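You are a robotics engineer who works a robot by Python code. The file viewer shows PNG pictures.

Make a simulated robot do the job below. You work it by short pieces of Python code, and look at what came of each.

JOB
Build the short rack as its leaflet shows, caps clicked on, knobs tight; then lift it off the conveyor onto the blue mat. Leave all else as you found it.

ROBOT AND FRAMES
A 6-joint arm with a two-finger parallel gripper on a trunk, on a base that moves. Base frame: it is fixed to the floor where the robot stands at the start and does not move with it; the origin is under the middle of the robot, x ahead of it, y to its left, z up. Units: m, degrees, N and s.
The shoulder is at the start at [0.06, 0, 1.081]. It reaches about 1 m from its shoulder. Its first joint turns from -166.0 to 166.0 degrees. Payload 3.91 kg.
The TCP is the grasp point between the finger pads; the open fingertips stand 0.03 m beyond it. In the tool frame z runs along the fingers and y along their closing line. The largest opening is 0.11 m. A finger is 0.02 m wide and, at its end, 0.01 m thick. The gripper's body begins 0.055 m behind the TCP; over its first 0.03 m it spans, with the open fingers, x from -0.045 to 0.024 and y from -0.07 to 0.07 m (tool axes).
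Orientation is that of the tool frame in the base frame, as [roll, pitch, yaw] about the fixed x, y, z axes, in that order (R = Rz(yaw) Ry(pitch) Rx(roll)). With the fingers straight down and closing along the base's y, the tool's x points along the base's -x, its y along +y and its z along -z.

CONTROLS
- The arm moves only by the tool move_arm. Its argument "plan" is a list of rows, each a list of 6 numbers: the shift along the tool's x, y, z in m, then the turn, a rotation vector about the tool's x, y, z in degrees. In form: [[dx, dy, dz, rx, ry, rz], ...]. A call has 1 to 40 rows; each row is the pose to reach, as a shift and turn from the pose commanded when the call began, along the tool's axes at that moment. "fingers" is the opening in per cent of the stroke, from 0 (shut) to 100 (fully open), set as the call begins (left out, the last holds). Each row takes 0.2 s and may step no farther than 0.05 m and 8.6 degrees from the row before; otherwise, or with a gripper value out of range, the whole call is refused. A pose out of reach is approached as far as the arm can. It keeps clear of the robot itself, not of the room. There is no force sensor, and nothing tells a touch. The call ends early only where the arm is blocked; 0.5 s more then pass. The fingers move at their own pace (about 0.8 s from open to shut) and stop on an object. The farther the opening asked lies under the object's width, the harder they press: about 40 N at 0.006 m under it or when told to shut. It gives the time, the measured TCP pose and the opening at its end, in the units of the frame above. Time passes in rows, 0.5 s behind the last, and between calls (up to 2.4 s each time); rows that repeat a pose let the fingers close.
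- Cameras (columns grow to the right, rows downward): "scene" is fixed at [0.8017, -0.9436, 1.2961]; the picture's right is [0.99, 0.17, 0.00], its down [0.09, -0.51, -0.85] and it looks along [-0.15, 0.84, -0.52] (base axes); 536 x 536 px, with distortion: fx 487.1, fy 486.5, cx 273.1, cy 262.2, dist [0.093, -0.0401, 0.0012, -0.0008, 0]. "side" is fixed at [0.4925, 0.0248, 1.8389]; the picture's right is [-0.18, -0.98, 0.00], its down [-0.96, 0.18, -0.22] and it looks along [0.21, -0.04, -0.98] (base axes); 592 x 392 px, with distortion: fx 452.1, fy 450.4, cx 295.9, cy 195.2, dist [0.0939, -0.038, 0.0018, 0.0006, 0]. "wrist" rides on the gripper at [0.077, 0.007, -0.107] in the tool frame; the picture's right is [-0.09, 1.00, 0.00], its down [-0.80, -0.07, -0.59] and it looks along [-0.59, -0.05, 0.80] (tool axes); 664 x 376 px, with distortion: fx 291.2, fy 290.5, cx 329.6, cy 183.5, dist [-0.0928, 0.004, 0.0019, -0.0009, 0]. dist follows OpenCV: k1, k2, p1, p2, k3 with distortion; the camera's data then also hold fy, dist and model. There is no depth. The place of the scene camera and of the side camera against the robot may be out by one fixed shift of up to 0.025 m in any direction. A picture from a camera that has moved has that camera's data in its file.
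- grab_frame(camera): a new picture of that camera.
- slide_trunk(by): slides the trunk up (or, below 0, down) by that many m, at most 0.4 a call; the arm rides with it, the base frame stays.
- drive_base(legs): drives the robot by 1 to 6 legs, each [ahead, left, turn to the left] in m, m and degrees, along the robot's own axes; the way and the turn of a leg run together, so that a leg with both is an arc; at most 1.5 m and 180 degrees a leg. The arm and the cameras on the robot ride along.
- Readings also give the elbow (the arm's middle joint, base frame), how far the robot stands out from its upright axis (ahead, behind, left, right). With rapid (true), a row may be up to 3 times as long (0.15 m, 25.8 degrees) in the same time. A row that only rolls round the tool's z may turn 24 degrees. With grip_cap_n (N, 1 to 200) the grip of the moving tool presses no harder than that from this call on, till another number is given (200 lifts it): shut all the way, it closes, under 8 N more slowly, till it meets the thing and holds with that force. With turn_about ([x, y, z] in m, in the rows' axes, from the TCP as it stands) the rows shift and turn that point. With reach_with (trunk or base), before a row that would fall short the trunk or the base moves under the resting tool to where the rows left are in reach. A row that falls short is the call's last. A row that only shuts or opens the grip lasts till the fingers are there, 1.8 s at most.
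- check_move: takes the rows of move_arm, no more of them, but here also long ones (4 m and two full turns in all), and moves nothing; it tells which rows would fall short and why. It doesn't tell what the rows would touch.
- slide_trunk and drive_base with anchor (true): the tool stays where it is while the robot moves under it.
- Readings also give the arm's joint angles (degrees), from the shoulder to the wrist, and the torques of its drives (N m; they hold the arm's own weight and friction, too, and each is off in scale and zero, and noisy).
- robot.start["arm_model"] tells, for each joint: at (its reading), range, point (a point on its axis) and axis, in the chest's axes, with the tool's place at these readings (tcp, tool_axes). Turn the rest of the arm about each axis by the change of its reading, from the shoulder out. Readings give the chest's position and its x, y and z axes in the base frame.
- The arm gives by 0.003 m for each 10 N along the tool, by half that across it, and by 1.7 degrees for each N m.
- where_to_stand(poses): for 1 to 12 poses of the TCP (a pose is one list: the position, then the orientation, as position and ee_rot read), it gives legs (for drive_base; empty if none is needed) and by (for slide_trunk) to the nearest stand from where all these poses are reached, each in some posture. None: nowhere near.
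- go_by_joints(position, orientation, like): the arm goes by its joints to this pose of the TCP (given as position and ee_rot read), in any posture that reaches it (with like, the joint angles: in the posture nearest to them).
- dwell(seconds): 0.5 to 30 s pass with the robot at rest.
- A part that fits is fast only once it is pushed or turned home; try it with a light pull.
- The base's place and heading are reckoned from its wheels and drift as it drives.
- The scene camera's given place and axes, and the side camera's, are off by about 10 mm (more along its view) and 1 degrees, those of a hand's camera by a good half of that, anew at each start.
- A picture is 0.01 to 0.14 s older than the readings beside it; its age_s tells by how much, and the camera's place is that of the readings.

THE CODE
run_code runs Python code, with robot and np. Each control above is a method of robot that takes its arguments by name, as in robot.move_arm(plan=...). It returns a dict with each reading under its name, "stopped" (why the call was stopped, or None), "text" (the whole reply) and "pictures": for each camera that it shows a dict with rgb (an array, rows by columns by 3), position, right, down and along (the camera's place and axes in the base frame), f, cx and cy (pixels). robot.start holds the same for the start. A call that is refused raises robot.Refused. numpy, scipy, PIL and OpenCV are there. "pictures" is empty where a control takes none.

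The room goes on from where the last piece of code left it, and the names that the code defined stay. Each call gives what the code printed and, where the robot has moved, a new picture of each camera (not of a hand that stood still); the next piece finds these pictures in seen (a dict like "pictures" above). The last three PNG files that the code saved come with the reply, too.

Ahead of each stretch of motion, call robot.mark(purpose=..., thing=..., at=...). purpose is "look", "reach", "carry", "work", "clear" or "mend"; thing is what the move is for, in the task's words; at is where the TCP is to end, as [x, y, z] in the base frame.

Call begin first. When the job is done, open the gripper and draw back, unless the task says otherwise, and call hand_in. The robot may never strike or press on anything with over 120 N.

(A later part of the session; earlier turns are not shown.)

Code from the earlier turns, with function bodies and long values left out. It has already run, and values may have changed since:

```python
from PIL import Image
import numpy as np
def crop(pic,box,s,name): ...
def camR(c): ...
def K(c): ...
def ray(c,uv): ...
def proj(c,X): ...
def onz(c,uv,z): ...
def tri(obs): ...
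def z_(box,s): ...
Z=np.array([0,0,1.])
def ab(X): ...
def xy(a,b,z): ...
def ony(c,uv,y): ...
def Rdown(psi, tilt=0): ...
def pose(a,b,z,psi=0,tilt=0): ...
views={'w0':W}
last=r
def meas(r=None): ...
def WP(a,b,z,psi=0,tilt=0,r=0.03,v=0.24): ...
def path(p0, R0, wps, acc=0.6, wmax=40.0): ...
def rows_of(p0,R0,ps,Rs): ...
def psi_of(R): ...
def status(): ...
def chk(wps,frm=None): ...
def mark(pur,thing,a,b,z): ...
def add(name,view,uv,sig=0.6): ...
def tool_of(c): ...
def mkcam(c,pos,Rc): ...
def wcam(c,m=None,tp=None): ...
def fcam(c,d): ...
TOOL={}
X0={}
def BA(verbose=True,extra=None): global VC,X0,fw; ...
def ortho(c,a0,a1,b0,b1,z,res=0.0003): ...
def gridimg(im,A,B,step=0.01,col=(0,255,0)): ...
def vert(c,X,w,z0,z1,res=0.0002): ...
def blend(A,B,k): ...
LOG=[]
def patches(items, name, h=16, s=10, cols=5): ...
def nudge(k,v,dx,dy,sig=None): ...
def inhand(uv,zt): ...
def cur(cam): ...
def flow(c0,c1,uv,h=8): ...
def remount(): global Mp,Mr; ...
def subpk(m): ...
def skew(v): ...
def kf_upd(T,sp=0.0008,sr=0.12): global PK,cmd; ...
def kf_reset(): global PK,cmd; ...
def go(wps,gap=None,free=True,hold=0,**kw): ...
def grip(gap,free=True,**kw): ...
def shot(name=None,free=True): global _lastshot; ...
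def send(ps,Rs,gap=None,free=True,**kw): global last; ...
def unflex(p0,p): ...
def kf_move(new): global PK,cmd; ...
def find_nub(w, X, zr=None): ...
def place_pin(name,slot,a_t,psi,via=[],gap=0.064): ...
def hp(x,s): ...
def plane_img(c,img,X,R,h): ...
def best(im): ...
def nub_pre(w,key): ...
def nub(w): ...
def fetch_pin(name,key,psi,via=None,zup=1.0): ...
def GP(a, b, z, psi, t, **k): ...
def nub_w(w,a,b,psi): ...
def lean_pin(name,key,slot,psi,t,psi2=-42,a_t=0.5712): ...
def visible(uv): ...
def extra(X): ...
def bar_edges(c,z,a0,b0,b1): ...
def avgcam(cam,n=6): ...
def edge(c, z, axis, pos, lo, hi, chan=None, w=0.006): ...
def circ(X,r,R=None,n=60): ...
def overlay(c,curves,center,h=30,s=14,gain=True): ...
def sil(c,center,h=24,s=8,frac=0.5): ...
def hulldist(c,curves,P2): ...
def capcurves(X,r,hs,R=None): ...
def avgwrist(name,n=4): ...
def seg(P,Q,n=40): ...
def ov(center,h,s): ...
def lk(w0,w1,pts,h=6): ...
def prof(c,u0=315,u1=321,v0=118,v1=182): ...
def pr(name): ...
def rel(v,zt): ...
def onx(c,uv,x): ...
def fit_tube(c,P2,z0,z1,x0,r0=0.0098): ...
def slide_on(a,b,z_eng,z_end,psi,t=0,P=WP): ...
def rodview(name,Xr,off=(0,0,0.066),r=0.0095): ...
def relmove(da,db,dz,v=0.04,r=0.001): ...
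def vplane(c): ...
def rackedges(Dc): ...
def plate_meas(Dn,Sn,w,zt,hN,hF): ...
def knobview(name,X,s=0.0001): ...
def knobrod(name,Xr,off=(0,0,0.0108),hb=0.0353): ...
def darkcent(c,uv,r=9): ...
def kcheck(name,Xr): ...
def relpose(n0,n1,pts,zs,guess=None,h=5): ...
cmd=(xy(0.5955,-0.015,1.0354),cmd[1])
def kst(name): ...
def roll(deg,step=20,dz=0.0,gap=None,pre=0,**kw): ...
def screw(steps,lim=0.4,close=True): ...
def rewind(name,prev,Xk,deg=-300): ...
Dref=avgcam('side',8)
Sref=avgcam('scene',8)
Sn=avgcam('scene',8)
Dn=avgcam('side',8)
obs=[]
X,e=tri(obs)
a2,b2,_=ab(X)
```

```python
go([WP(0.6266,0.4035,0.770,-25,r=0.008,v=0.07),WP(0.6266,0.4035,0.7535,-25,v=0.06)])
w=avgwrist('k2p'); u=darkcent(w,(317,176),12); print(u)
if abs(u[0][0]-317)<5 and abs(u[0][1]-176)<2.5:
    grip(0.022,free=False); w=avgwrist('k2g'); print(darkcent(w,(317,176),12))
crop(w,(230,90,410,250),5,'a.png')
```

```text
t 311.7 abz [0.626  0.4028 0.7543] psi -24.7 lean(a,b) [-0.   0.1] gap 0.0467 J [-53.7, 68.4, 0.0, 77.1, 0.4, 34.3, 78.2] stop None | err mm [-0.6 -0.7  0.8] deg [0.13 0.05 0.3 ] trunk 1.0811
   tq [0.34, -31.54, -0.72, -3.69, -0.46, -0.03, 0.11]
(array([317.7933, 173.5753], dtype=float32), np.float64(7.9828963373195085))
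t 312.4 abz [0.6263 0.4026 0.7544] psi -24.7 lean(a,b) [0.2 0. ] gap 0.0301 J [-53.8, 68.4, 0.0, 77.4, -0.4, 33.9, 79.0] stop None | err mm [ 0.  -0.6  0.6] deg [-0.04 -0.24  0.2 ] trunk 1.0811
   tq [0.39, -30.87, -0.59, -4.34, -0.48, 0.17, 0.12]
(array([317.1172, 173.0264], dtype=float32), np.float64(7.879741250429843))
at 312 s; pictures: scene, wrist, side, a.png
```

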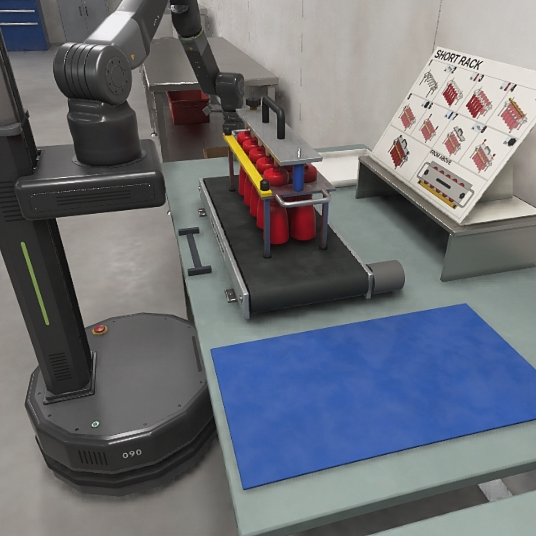

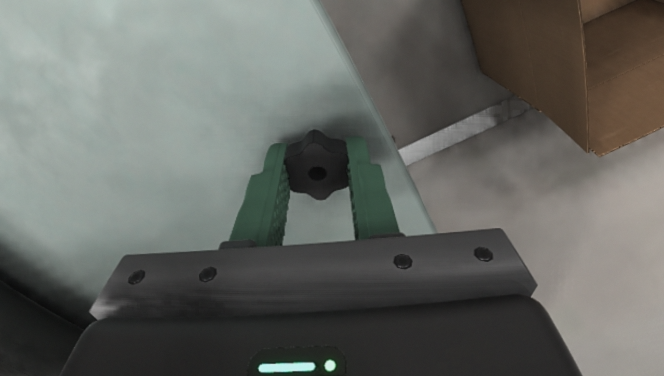

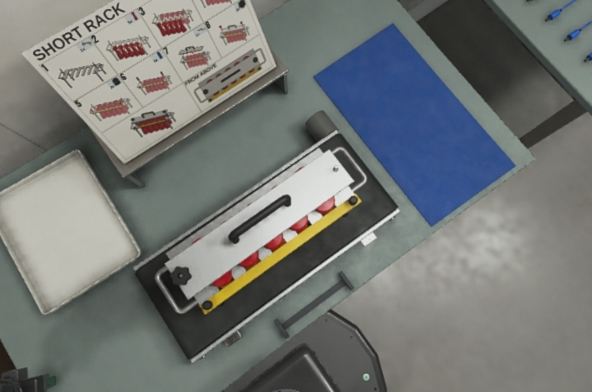

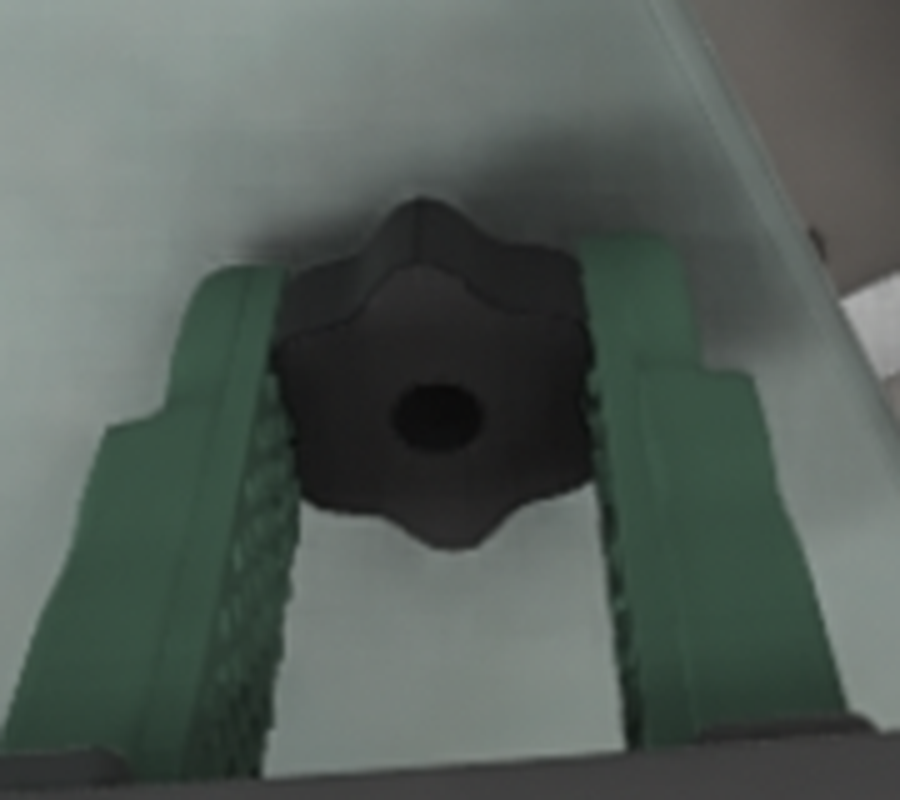

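```python
mark('carry','second star knob',0.598,-0.366,1.03)
wps=[WP(0.6266,0.4035,0.83,-25,r=0.05,v=0.2),WP(0.612,0.15,1.115,30,r=0.12),WP(0.599,-0.31,1.115,118,r=0.05),WP(0.598,-0.366,1.085,126,r=0.02,v=0.18),WP(0.598,-0.366,1.056,126,v=0.07)]
chk(wps); go(wps)
knobrod('k2b',xy(0.598,-0.366,1.0047),off=(0.0003,0,0.0117),hb=0.0357)
```

```text
every row is in reach
t 318.8 abz [ 0.5976 -0.3651  1.0553] psi 125.8 lean(a,b) [0.2 0.2] gap 0.0301 J [39.3, 33.7, 0.0, 82.8, 0.3, 63.2, -165.0] stop None | err mm [-0.4  0.9 -0.7] deg [ 0.18 -0.24 -0.2 ] trunk 1.0804
   tq [-0.29, -22.26, -0.21, -8.0, -0.84, 0.13, 0.14]
knob top [ 0.5979 -0.365   1.0426] hub [ 0.598  -0.365   1.0186] rod [ 0.598  -0.366   1.0047]
at 319 s; pictures: scene, wrist, side, a.png, b.png, c.png
```

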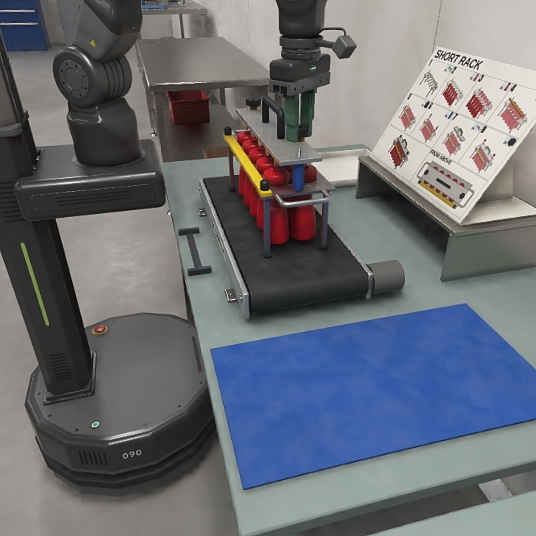

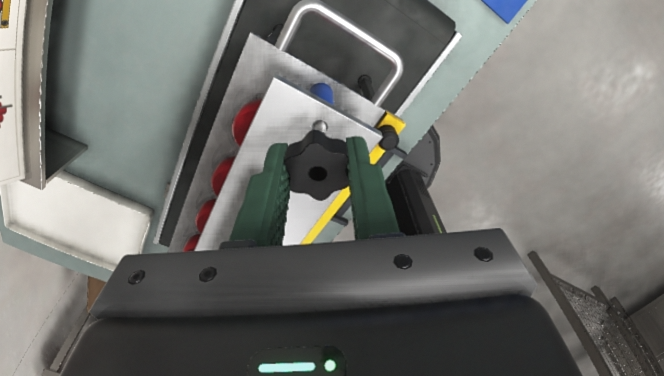

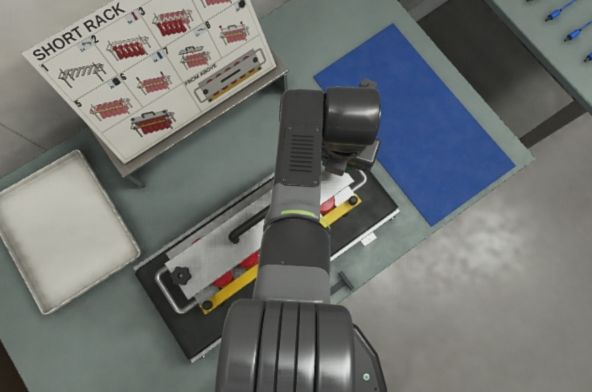

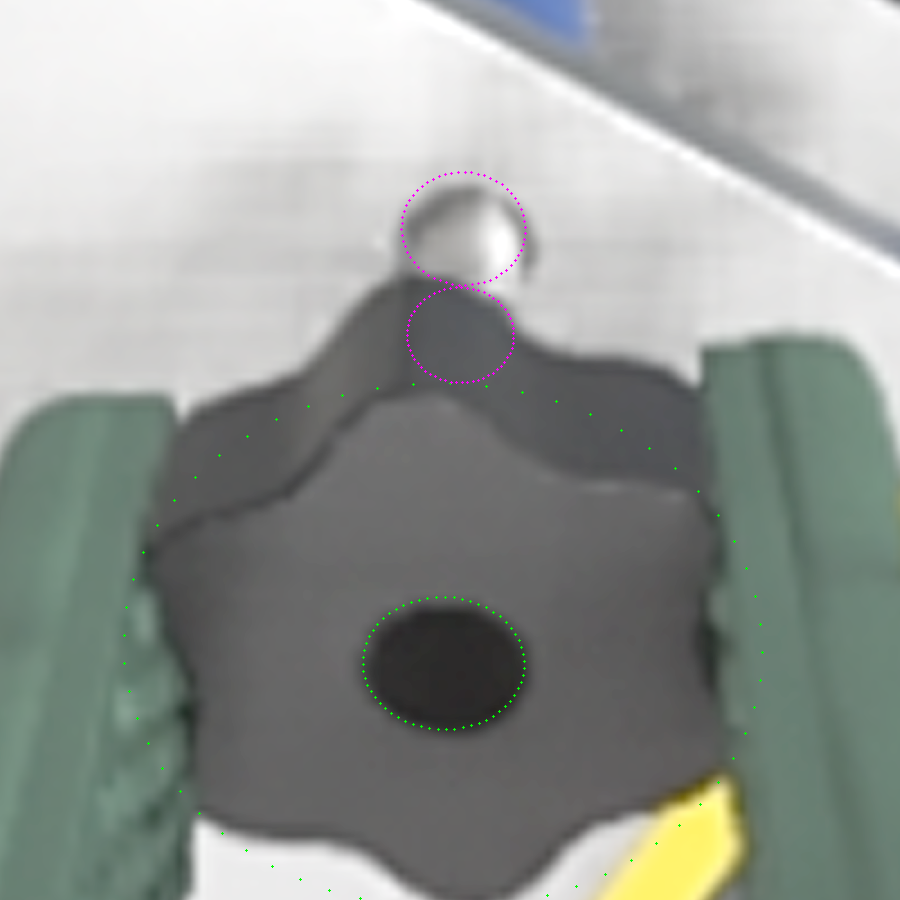

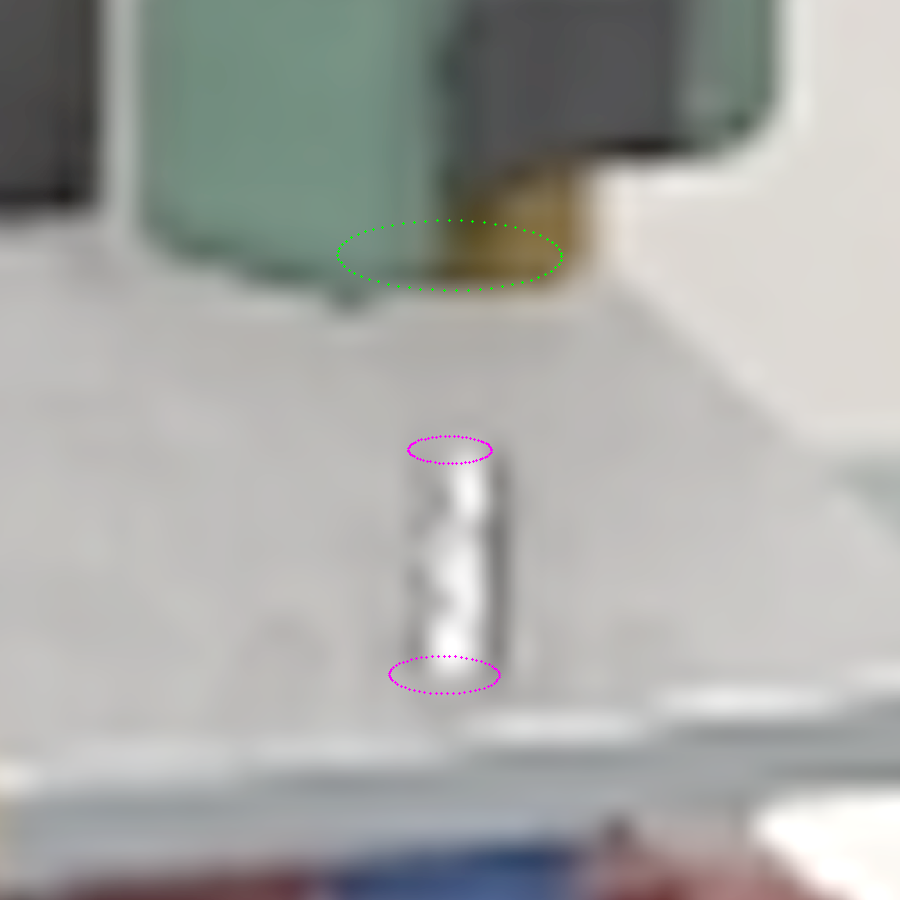

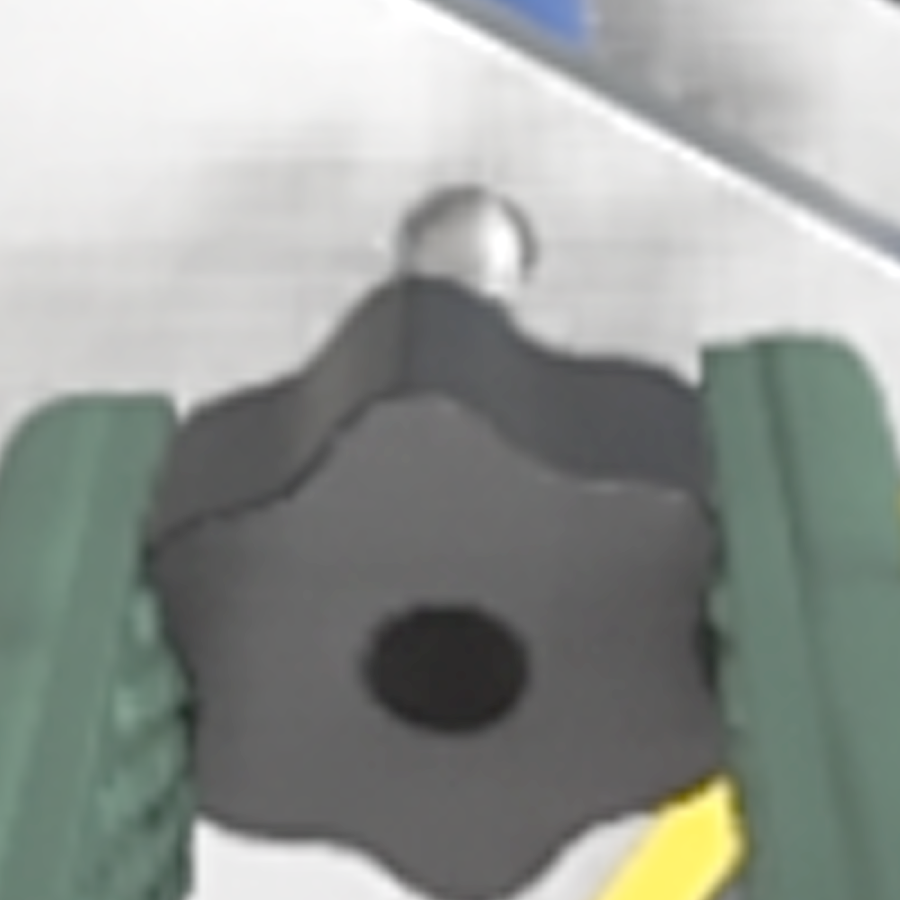

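```python
c=wcam(views['k2b'],tp=cmd); Xb=cmd[0]+cmd[1].apply([0.0003,0,0.0357]); f=ov(proj(c,Xb)[0],50,9)
for z in (0.987,0.9885,0.990): print('hole',z,ab(onz(c,f(467,247),z)))
H=onz(c,f(467,247),0.9887); print('hub',ab(Xb)); d=ab(H)-ab(Xb); print(d)
mark('carry','second star knob',*ab(H)[:2],1.028)
go([relmove(d[0],d[1],-0.0095,0.025)],free=False)
w=avgwrist('k2c')
ptsN=[(273,77),(251,33),(304,4),(400,68),(392,112),(322,85),(457,33),(507,22),(43,187),(435,170)]
zsN=[0.9885,0.9252,0.93,0.93,0.935,0.9252,0.783,0.721,0.835,0.2]
tp=relpose('k2b','k2c',ptsN,zsN,guess=cmd); hub=tp[0]+tp[1].apply([0.0003,0,0.0357]); print('hub',ab(hub),'hole',ab(H),'cmd',ab(cmd[0]))
Sn=avgcam('scene',8); Image.fromarray(overlay(Sn,[circ(hub,0.008),np.vstack([circ(H+0.016*Z,0.004),circ(H,0.004)])],proj(Sn,H+0.02*Z)[0],18,25)).save('b.png')
```

```text
hole 0.987 [ 0.5968 -0.3645  0.987 ]
hole 0.9885 [ 0.5972 -0.3651  0.9885]
hole 0.99 [ 0.5975 -0.3657  0.99  ]
hub [ 0.598  -0.365   1.0186]
[-0.0008 -0.0002 -0.0299]
t 319.5 abz [ 0.5977 -0.3641  1.0447] psi 125.8 lean(a,b) [0.2 0.2] gap 0.0301 J [39.3, 34.4, 0.0, 83.6, 0.3, 61.9, -165.0] stop None | err mm [ 0.7  0.9 -0.1] deg [ 0.12 -0.14 -0.13] trunk 1.0804
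   tq [-0.15, -23.37, -0.61, -7.74, -0.81, -0.04, 0.15]
res [[-0.03, -0.25], [0.07, -0.3], [0.07, 0.03], [-0.04, 0.07], [0.98, 0.56], [-1.67, 0.1], [-0.12, 0.08], [-0.1, 0.04], [0.06, 0.05], [0.15, -0.41]] rot [-0.0112  0.0155 -0.0238]
hub [ 0.5971 -0.3646  1.0092] hole [ 0.5972 -0.3652  0.9887] cmd [ 0.597  -0.365   1.0448]
at 320 s; pictures: scene, wrist, side, b.png
```

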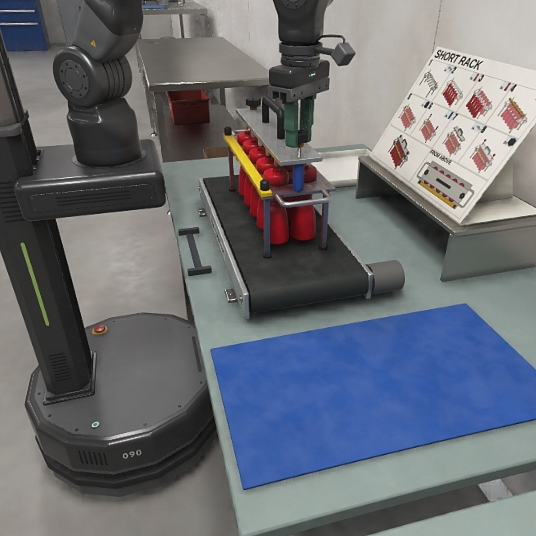

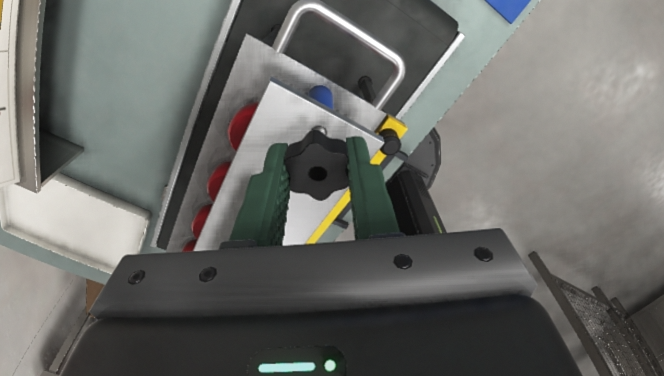

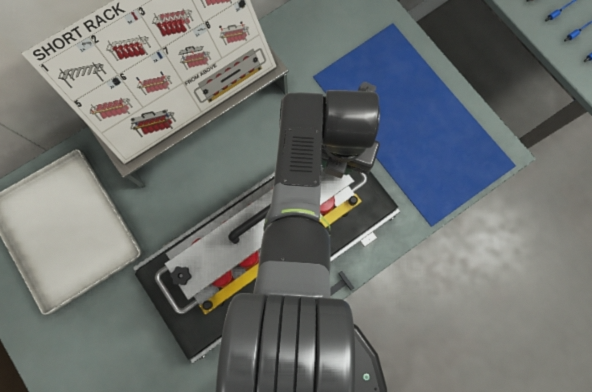

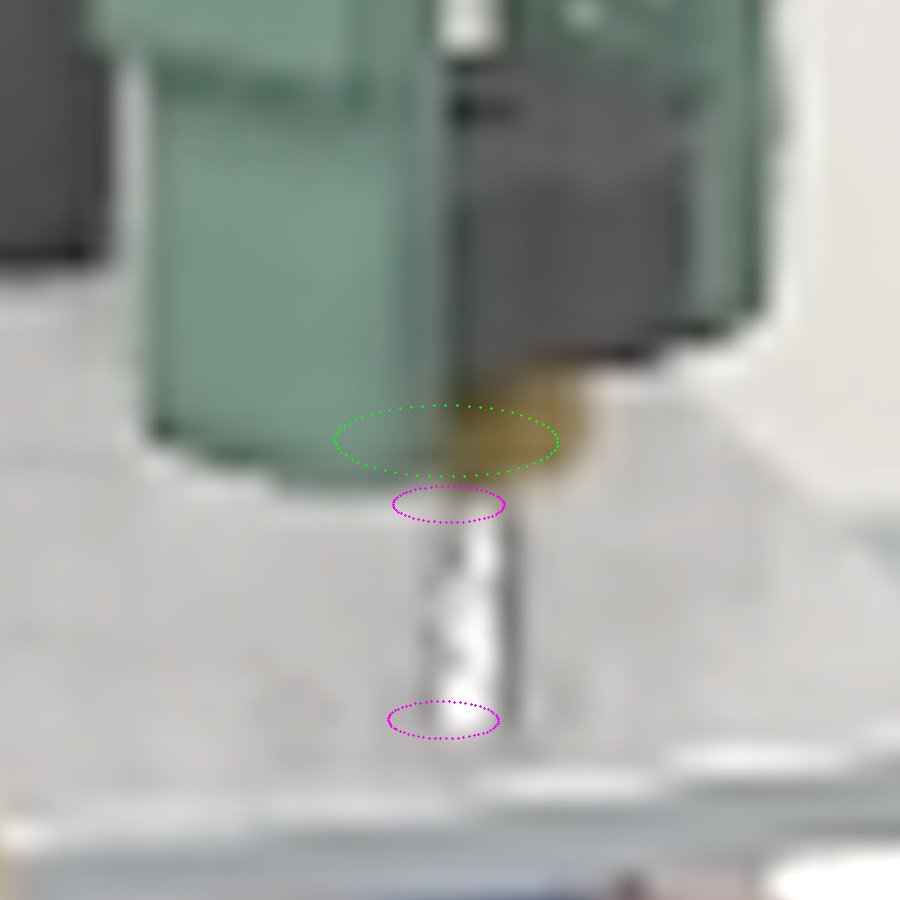

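```python
z0=cmd[0][2]
go([relmove(0.0001,-0.0005,-0.003,0.02),relmove(0.0001,-0.0005,-0.0095,0.015)],free=False)
w=avgwrist('k2d'); ptsN2=[ptsN[i] for i in (0,1,2,3,6,7,8,9)]; zsN2=[zsN[i] for i in (0,1,2,3,6,7,8,9)]
tp=relpose('k2b','k2d',ptsN2,zsN2,guess=meas()); hub=tp[0]+tp[1].apply([0.0003,0,0.0357]); print('hub',ab(hub),'tcp',ab(tp[0]),'cmd',ab(cmd[0]))
if tp[0][2]-cmd[0][2]<0.0015:
    go([relmove(0,0,-0.0093,0.015)],free=False)
    w=avgwrist('k2e'); tp=relpose('k2b','k2e',ptsN2,zsN2,guess=meas()); hub=tp[0]+tp[1].apply([0.0003,0,0.0357]); print('hub',ab(hub),'tcp',ab(tp[0]),'cmd',ab(cmd[0]))
Sn=avgcam('scene',8); Image.fromarray(overlay(Sn,[circ(hub,0.008),np.vstack([circ(H+0.016*Z,0.004),circ(H,0.004)])],proj(Sn,H+0.02*Z)[0],18,25)).save('b.png')
```

```text
t 320.4 abz [ 0.5977 -0.365   1.0349] psi 125.8 lean(a,b) [0.4 0. ] gap 0.0301 J [39.3, 35.0, 0.0, 84.3, 0.2, 60.4, -165.1] stop None | err mm [ 0.6  0.5 -0.4] deg [-0.04 -0.25 -0.13] trunk 1.0804
   tq [0.26, -22.27, -0.2, -6.2, -0.54, 0.68, 0.13]
res [[-0.15, -0.1], [0.08, -0.04], [0.25, -0.15], [-0.04, 0.29], [-0.28, 0.1], [0.01, 0.12], [-0.06, 0.12], [1.24, -3.01]] rot [-0.1714  0.0708  0.1423]
hub [ 0.597  -0.3653  1.0003] tcp [ 0.5967 -0.365   1.036 ] cmd [ 0.5971 -0.3655  1.0353]
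t 321.4 abz [ 0.5969 -0.3653  1.0309] psi 126.0 lean(a,b) [0.2 0. ] gap 0.0301 J [39.2, 35.7, 0.0, 84.4, 0.1, 59.7, -164.9] stop None | err mm [-0.2  0.2  4.9] deg [-0.02 -0.11  0.07] trunk 1.0807
   tq [-1.46, -17.3, -0.69, -2.19, 0.57, 0.82, 0.16]
res [[-0.29, -0.1], [0.05, -0.02], [0.24, -0.21], [0.03, 0.36], [0.01, 0.08], [-0.17, 0.14], [0.07, 0.11], [0.11, -0.73]] rot [-0.2529  0.0777 -0.0743]
hub [ 0.5976 -0.3658  0.9945] tcp [ 0.5974 -0.3655  1.0302] cmd [ 0.5971 -0.3655  1.026 ]
at 321 s; pictures: scene, wrist, side, b.png
```

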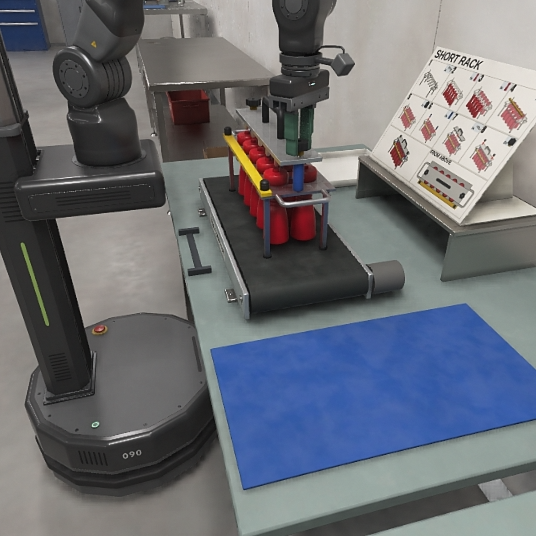

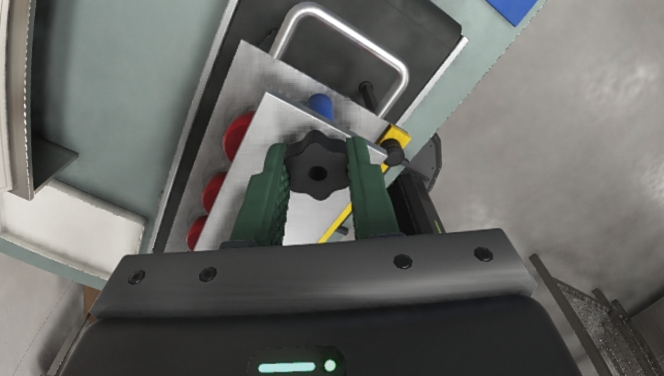

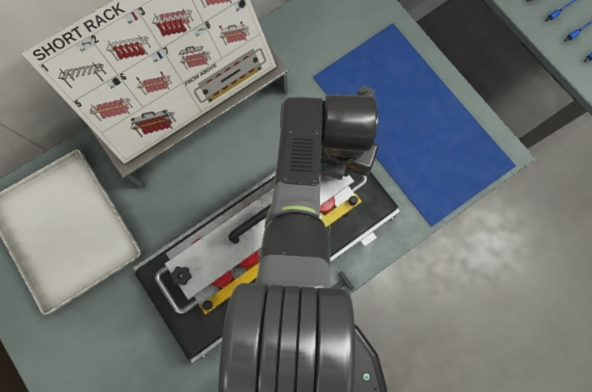

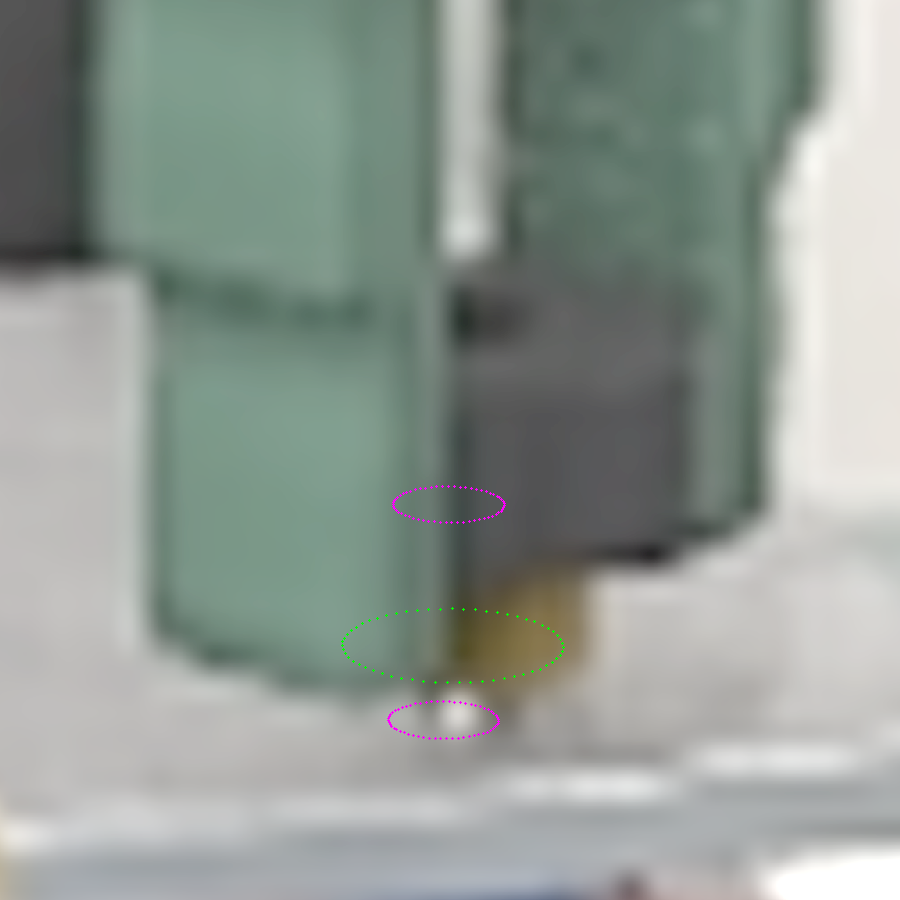

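```python
mark('work','second star knob',0.597,-0.3655,1.024)
r=screw([331],close=False)
if not r:
    roll(-300,step=23.5,gap=0.045,pre=1); w=avgwrist('k2f'); print('hole',darkcent(w,(317,177),12))
    r=screw([300])
if not r:
    roll(-300,step=23.5,gap=0.045,pre=1); w=avgwrist('k2h'); print('hole',darkcent(w,(317,177),12))
    print(lk(views['k2f'],views['k2h'],[(273,77),(251,33),(304,4),(400,68),(392,112),(457,33)]))
Sn=avgcam('scene',8); crop(Sn,(255,110,335,200),9,'b.png')
```

```text
t 325.4 abz [ 0.5965 -0.3654  1.0292] psi 155.4 lean(a,b) [-0.  -0.1] gap 0.0301 J [39.2, 35.8, 0.0, 84.4, -0.2, 59.7, 165.8] stop None | err mm [-0.6  0.   3.2] deg [-0.14  0.15  0.47] trunk 1.0801
   tq [-2.34, -19.63, -0.82, -4.07, 0.55, 0.4, 0.05]
   lag 0.5
t 329.2 abz [ 0.5988 -0.3636  1.0263] psi 95.2 lean(a,b) [0.2 0.3] gap 0.0453 J [39.3, 36.0, 0.0, 84.4, 0.4, 59.5, -134.5] stop None | err mm [1.8 1.9 0.3] deg [ 0.26 -0.07  0.27] trunk 1.0815
   tq [0.24, -23.63, -0.47, -7.31, -0.66, -0.05, 0.16]
hole (array([317.4278, 175.3573], dtype=float32), np.float64(8.18044497433791))
t 333.5 abz [ 0.5972 -0.3661  1.0258] psi 155.1 lean(a,b) [-0.2  0.1] gap 0.0301 J [39.2, 36.0, 0.0, 84.7, -0.2, 59.3, 166.1] stop None | err mm [ 0.1 -0.6 -0.2] deg [0.03 0.29 0.17] trunk 1.081
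   tq [-2.21, -23.43, -0.65, -7.38, 0.78, 0.78, 0.07]
   lag 0.2
t 337.4 abz [ 0.5977 -0.3636  1.0269] psi 95.3 lean(a,b) [0.1 0.2] gap 0.0451 J [39.2, 36.0, 0.0, 84.5, 0.1, 59.6, -134.3] stop None | err mm [0.6 1.9 0.9] deg [0.16 0.02 0.37] trunk 1.0806
   tq [0.23, -23.03, -0.52, -7.65, -0.73, 0.15, 0.14]
hole (array([316.9618, 173.3575], dtype=float32), np.float64(8.137774702100282))
[[  0.39  -4.04]
 [ -0.85  -0.48]
 [ -3.45  -0.53]
 [  1.22   3.52]
 [ -0.99  -0.39]
 [  8.17 -41.4 ]]
at 337 s; pictures: scene, wrist, side, b.png
```

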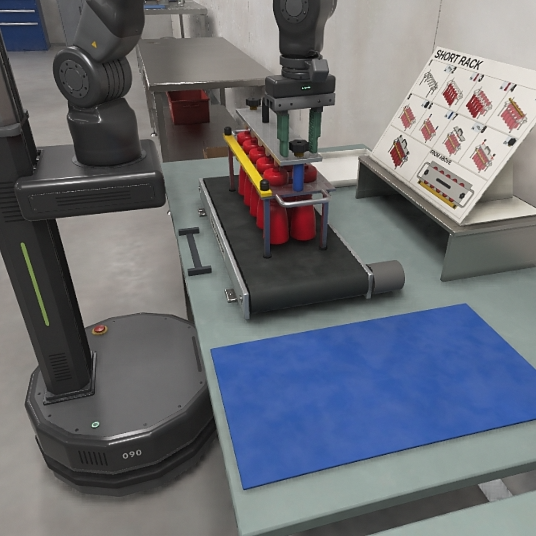

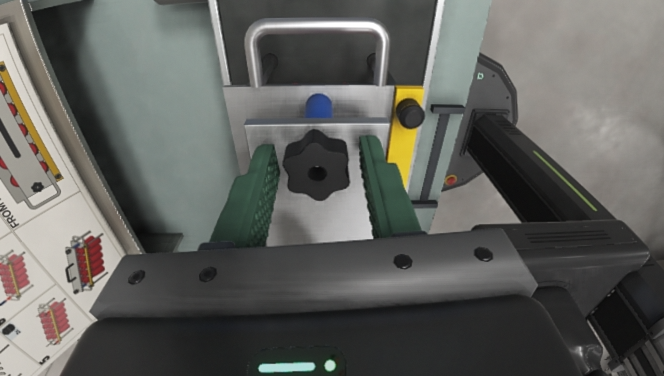

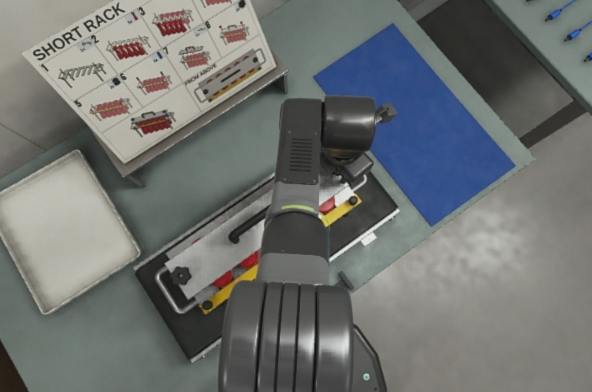

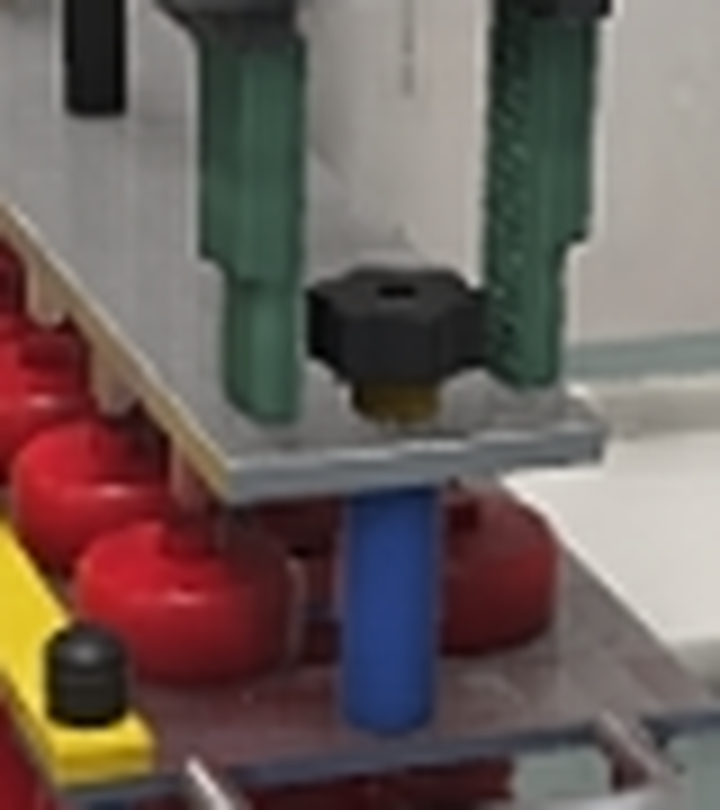

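```python
go([relmove(-0.0007,-0.0017,-0.003,0.03)],free=False,gap=0.022,hold=1)
r=screw([300],close=False)
if not r:
    roll(-300,step=23.5,gap=0.045,pre=1); w=avgwrist('k2i'); print('hole',darkcent(w,(317,177),12))
    r=screw([300])
if not r:
    roll(-300,step=23.5,gap=0.045,pre=1); w=avgwrist('k2j'); print('hole',darkcent(w,(317,177),12))
print(r)
Sn=avgcam('scene',8); crop(Sn,(255,110,335,200),9,'b.png')
```

```text
t 338.0 abz [ 0.599  -0.3662  1.0238] psi 95.3 lean(a,b) [0.6 0.2] gap 0.0304 J [39.5, 36.1, 0.0, 84.6, 0.5, 58.8, -134.9] stop None | err mm [2.7 1.  0.8] deg [ 0.1  -0.48  0.37] trunk 1.0807
   tq [1.57, -22.43, -0.33, -5.88, -1.08, 0.57, 0.13]
t 341.6 abz [ 0.5977 -0.3655  1.0233] psi 155.1 lean(a,b) [0.  0.3] gap 0.0304 J [39.4, 36.4, 0.0, 84.4, 0.2, 59.3, 165.6] stop None | err mm [1.3 1.7 0.3] deg [0.26 0.07 0.17] trunk 1.0806
   tq [0.21, -24.46, -0.7, -6.79, -0.61, 0.17, 0.08]
   lag 0.2
t 345.3 abz [ 0.5975 -0.3657  1.0233] psi 95.6 lean(a,b) [0.2 0.2] gap 0.0453 J [39.5, 36.4, 0.0, 84.5, 0.4, 59.1, -134.9] stop None | err mm [1.1 1.5 0.3] deg [ 0.16 -0.08  0.67] trunk 1.0806
   tq [0.42, -23.22, -0.72, -7.51, -0.83, 0.07, 0.13]
hole (array([316.4304, 178.7883], dtype=float32), np.float64(8.171928744364147))
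t 349.5 abz [ 0.599  -0.3669  1.023 ] psi 155.0 lean(a,b) [-0.1  0.2] gap 0.0304 J [39.3, 36.5, 0.0, 84.5, 0.1, 59.2, 165.8] stop None | err mm [2.7 0.3 0. ] deg [0.12 0.24 0.07] trunk 1.0805
   tq [0.51, -23.31, -0.5, -5.61, -0.68, 0.91, 0.09]
   lag 0.1
t 353.3 abz [ 0.5956 -0.3659  1.0235] psi 95.2 lean(a,b) [0.3 0.2] gap 0.0454 J [39.5, 36.2, 0.0, 84.7, 0.3, 58.9, -134.6] stop None | err mm [-0.7  1.3  0.5] deg [ 0.17 -0.18  0.27] trunk 1.0815
   tq [-0.44, -22.87, -0.73, -7.44, -0.72, 0.02, 0.18]
hole (array([313.7953, 177.3864], dtype=float32), np.float64(8.083812523502626))
False
at 353 s; pictures: scene, wrist, side, b.png
```

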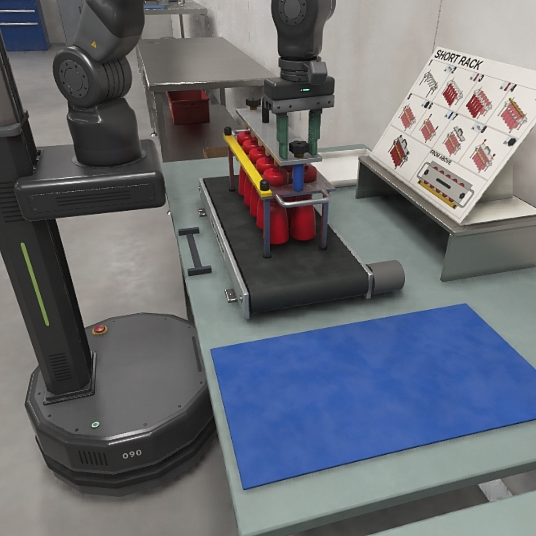

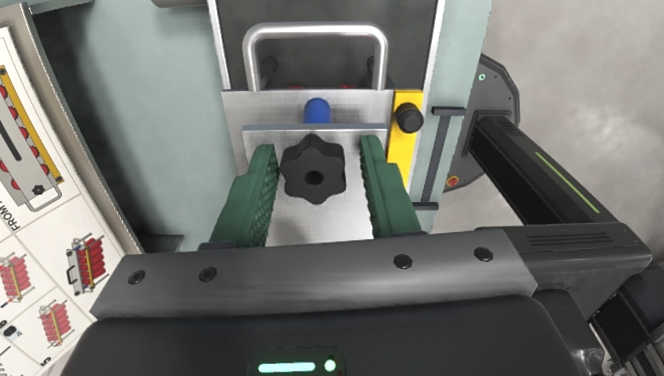

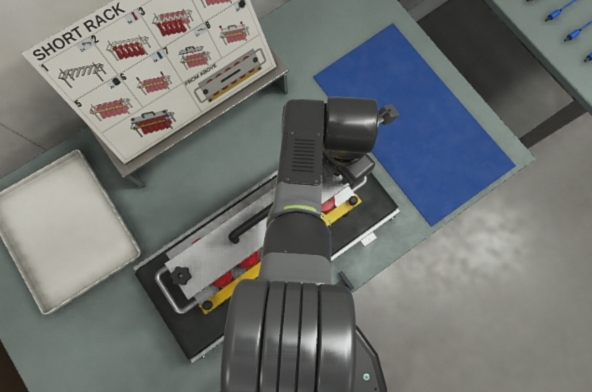

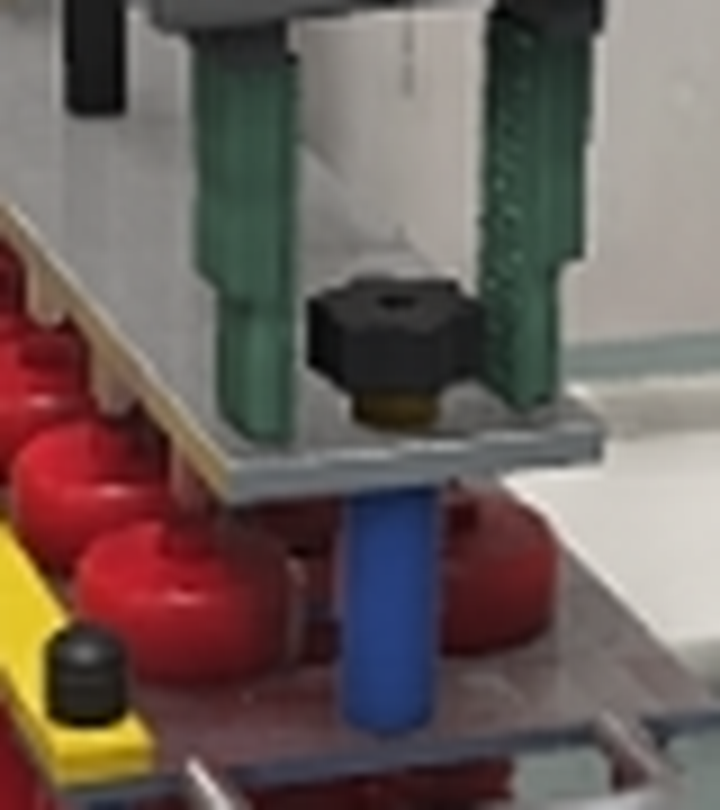

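```python
Sref=avgcam('scene',8)
go([relmove(0.0012,0,-0.0005,0.03)],free=False,gap=0.022,hold=1)
def tighten(first):
    for d in first:
        roll(d); t=last['joint torques'][-1]-0.12
        print('   lag %.1f'%(meas()[1].inv()*cmd[1]).as_rotvec(degrees=True)[2])
        if t>0.3 or last['finger_gap']>0.0315: break
    while last['finger_gap']<0.0315 and last['joint angles'][-1]<160:
        roll(min(14,168-last['joint angles'][-1])); print('   lag %.1f'%(meas()[1].inv()*cmd[1]).as_rotvec(degrees=True)[2])
tighten([205,35])
kst('k2k'); Sn=avgcam('scene',8); crop(Sn,(255,110,335,200),9,'b.png')
print(lk(Sref,Sn,[(264,186),(228,131),(252,104),(268,257),(324,248)],h=5))
```

```text
t 354.0 abz [ 0.5981 -0.364   1.0227] psi 95.2 lean(a,b) [0.1 0.2] gap 0.0306 J [39.3, 36.4, 0.0, 84.5, 0.2, 59.1, -134.4] stop None | err mm [0.5 3.2 0.2] deg [0.16 0.02 0.27] trunk 1.0815
   tq [-0.05, -23.63, -0.72, -7.45, -0.59, -0.12, 0.11]
t 356.8 abz [ 0.5981 -0.3667  1.0218] psi -110.1 lean(a,b) [-0.2 -0.2] gap 0.0305 J [39.2, 36.4, 0.0, 84.7, -0.3, 58.8, 71.3] stop None | err mm [ 0.6  0.5 -0.7] deg [-0.21  0.27 -0.03] trunk 1.08
   tq [-1.74, -25.61, -0.13, -6.44, 0.27, 1.33, 0.13]
   lag -0.0
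t 357.5 abz [ 0.598  -0.3663  1.0218] psi -144.1 lean(a,b) [ 0.  -0.2] gap 0.0305 J [39.2, 36.4, 0.0, 84.7, -0.2, 58.9, 105.0] stop None | err mm [ 0.4  0.8 -0.7] deg [-0.27  0.07  0.97] trunk 1.08
   tq [-0.96, -24.81, -0.9, -6.85, 0.08, 0.35, 0.49]
   lag 1.0
t 358.3 abz [ 0.598  -0.3662  1.0218] psi -157.7 lean(a,b) [-0.   0.1] gap 0.0305 J [39.2, 36.4, 0.0, 84.6, -0.1, 58.9, 118.5] stop None | err mm [ 0.5  1.  -0.7] deg [0.04 0.14 1.37] trunk 1.08
   tq [-1.28, -25.85, -0.39, -7.84, 0.0, -0.47, 0.74]
   lag 1.4
t 358.8 abz [ 0.5992 -0.3661  1.0209] psi -170.8 lean(a,b) [-0.2  0.2] gap 0.0306 J [39.2, 36.4, 0.0, 84.7, -0.1, 58.9, 131.7] stop None | err mm [ 1.6  1.  -1.6] deg [0.12 0.33 2.27] trunk 1.08
   tq [-0.66, -25.02, -0.53, -7.28, 0.55, 0.64, 0.91]
   lag 2.3
t 359.7 abz [ 0.6    -0.3669  1.0214] psi 174.8 lean(a,b) [ 0.2 -0.2] gap 0.0325 J [39.1, 36.3, 0.0, 84.8, -0.1, 58.5, 146.3] stop None | err mm [ 2.5  0.3 -1.1] deg [-0.27 -0.07  1.87] trunk 1.08
   tq [-0.05, -24.15, -0.41, -5.3, 0.61, 1.3, 0.64]
   lag 1.9
hole px (array([317.6552, 179.693 ], dtype=float32), np.float64(7.773938258513225)) z [ 0.6    -0.3669  1.0214] J6 146.3 tq6 0.64 gap 0.0325
[[-0.03  0.  ]
 [ 0.03  0.  ]
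 [ 0.02  0.01]
 [-0.   -0.03]
 [-0.06  0.1 ]]
at 360 s; pictures: scene, wrist, side, a.png, b.png
```

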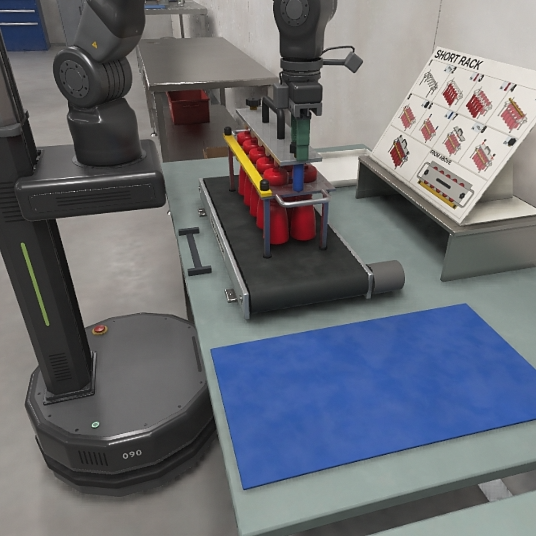

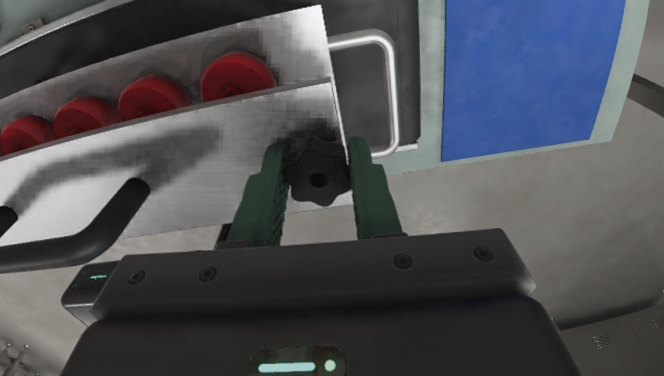

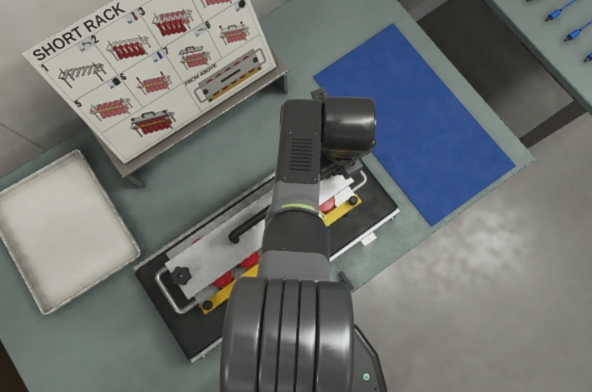

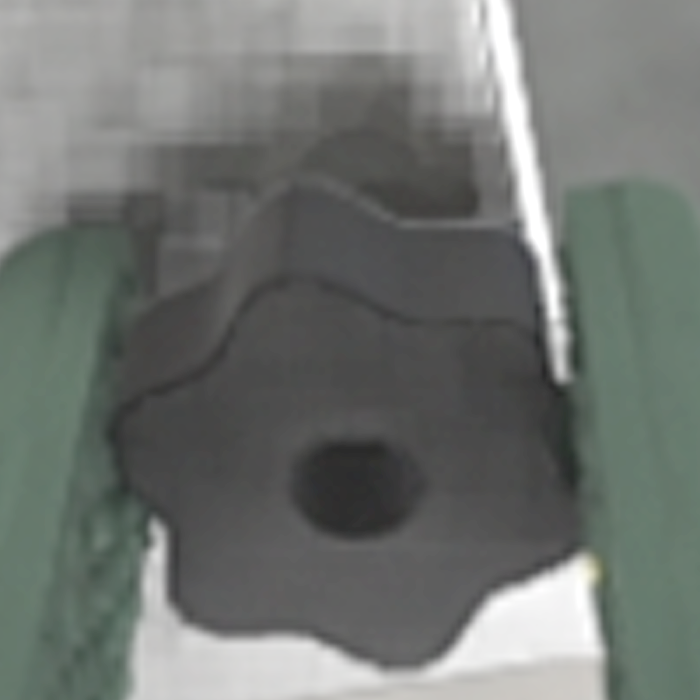

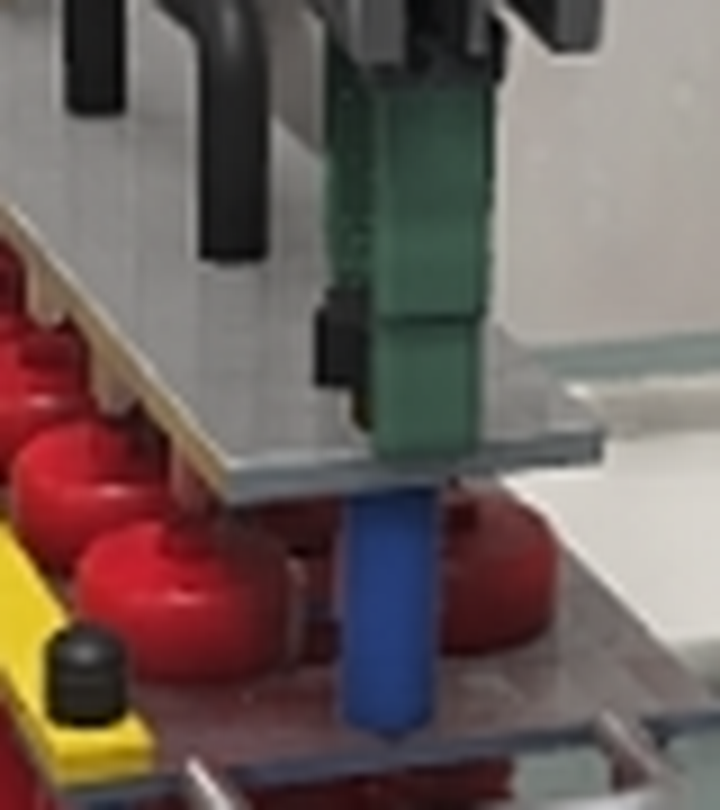

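```python
for a_,b_,z_ in [(0.64,-0.668,0.975),(0.64,-0.668,1.0),(0.64,-0.66,1.02),(0.635,-0.62,1.06),(0.63,-0.58,1.075),(0.64,-0.668,1.06)]:
    print(a_,b_,z_); chk([WP(0.598,-0.366,1.1,-100),WP(a_,b_,z_,0)])
Dn=avgcam('side',8); Sn=avgcam('scene',8)
cs=[(211,348),(467,304),(243,489)]; cd=[(431,225),(313,78),(516,165),(394,24)]
for p in cs: print('scene',ab(onz(Sn,p,0.721)))
for p in cd: print('side',ab(onz(Dn,p,0.721)))
for p in [(268,257),(324,248),(232,190)]: print('feet',ab(onz(Sn,p,0.784)))
m=robot.start['arm_model']; print(m)
for cm,l in LOG[:14]: print(l['clock'],np.round(ab(cm[0]),3),l['finger_gap'],l['joint torques'])
```

```text
0.64 -0.668 0.975
would fall short: row 2 (row 2: joint 6 at its end (1 is at the shoulder); short by 0.176 m and 140.0 degrees; another posture of the arm reaches the last pose; with reach_with the robot looks for a place from which the rows are in reach)
0.64 -0.668 1.0
would fall short: row 2 (row 2: joint 6 at its end (1 is at the shoulder); short by 0.171 m and 140.0 degrees; another posture of the arm reaches the last pose; with reach_with the robot looks for a place from which the rows are in reach)
0.64 -0.66 1.02
would fall short: row 2 (row 2: joint 6 at its end (1 is at the shoulder); short by 0.164 m and 140.0 degrees; another posture of the arm reaches the last pose; with reach_with the robot looks for a place from which the rows are in reach)
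0.635 -0.62 1.06
would fall short: row 2 (row 2: joint 6 at its end (1 is at the shoulder); short by 0.14 m and 142.0 degrees; another posture of the arm reaches the last pose; with reach_with the robot looks for a place from which the rows are in reach)
0.63 -0.58 1.075
would fall short: row 2 (row 2: joint 6 at its end (1 is at the shoulder); short by 0.118 m and 143.0 degrees; another posture of the arm reaches the last pose; with reach_with the robot looks for a place from which the rows are in reach)
0.64 -0.668 1.06
would fall short: row 2 (row 2: joint 6 at its end (1 is at the shoulder); short by 0.164 m and 140.0 degrees; another posture of the arm reaches the last pose; with reach_with the robot looks for a place from which the rows are in reach)
scene [ 0.3926 -0.533   0.721 ]
scene [ 0.8911 -0.5385  0.721 ]
scene [ 0.3906 -0.8039  0.721 ]
side [ 0.3937 -0.5355  0.721 ]
side [ 0.885 -0.532  0.721]
side [ 0.3915 -0.8041  0.721 ]
side [ 0.8846 -0.8034  0.721 ]
feet [ 0.5397 -0.3649  0.784 ]
feet [ 0.6614 -0.3612  0.784 ]
feet [ 0.5367 -0.0087  0.784 ]
{'at': [30.08, 22.12, 0.0, 85.61, 0.0, 72.28, -30.08], 'range': [[-164.0, 164.0], [-84.0, 118.0], [0.0, 0.0], [2.0, 152.0], [-164.0, 164.0], [-115.0, 115.0], [-172.0, 172.0]], 'point': [[0.0595, 0.0007, -0.1798], [0.0593, 0.0008, 0.0002], [0.1013, -0.0234, 0.1197], [0.1591, -0.0568, 0.4174], [0.2409, -0.1042, 0.3348], [0.4101, -0.2775, 0.2605], [0.4102, -0.2775, 0.1905]], 'axis': [[0.0006, -0.0007, -1.0], [0.5012, 0.8653, -0.0003], [0.0, 0.0, 0.0], [0.5012, 0.8653, -0.0003], [0.8244, -0.4776, -0.3036], [0.5012, 0.8653, -0.0004], [0.0006, -0.0008, -1.0]], 'slides': [False, False, False, False, False, False, False], 'tcp': [0.4102, -0.2777, 0.0555], 'tool_axes': [[-1.0, 0.0, -0.0006], [0.0, 1.0, -0.0008], [0.0006, -0.0008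, -1.0]]}
8.0 [0.788 0.125 0.88 ] 0.0696 [-0.21, -29.39, -0.41, -5.61, -0.54, 0.0, 0.08]
12.0 [ 0.495 -0.065  0.966] 0.0475 [-0.7, -11.16, -0.36, -3.93, -0.53, 0.01, 0.19]
14.0 [ 0.628 -0.065  0.956] 0.0475 [0.35, -17.0, -0.4, -6.66, -0.73, -1.04, 0.15]
18.5 [0.864 0.122 0.88 ] 0.0624 [0.28, -33.56, -0.76, -6.52, -0.72, -0.04, 0.13]
19.1 [0.865 0.122 0.883] 0.0624 [-0.37, -32.23, -0.48, -7.45, -0.7, 0.16, 0.13]
25.2 [ 0.627 -0.128  0.96 ] 0.0476 [0.47, -16.96, -0.33, -4.42, -0.42, -0.03, 0.18]
30.3 [0.828 0.201 0.883] 0.0635 [0.25, -31.77, -0.35, -7.0, -0.61, 0.08, 0.06]
31.8 [0.828 0.203 0.883] 0.0478 [-0.37, -31.94, -0.49, -6.87, -0.63, 0.19, 0.1]
36.7 [ 0.626 -0.189  0.96 ] 0.0478 [-0.43, -19.43, -0.57, -5.08, -0.6, -0.06, 0.15]
38.1 [ 0.625 -0.19   0.96 ] 0.0634 [-0.38, -19.79, -0.53, -4.97, -0.59, -0.01, 0.16]
42.4 [0.793 0.277 0.883] 0.0634 [-0.11, -32.33, -0.55, -6.33, -0.64, -0.01, 0.13]
43.8 [0.793 0.276 0.882] 0.047 [0.07, -31.51, -0.66, -6.77, -0.6, 0.12, 0.09]
49.2 [ 0.628 -0.255  0.96 ] 0.047 [-1.41, -21.87, -0.59, -5.77, 0.09, -0.22, 0.19]
50.5 [ 0.628 -0.255  0.96 ] 0.064 [-0.24, -22.78, -0.33, -5.57, -0.63, 0.0, 0.19]
at 360 s; pictures: scene, wrist, side
```

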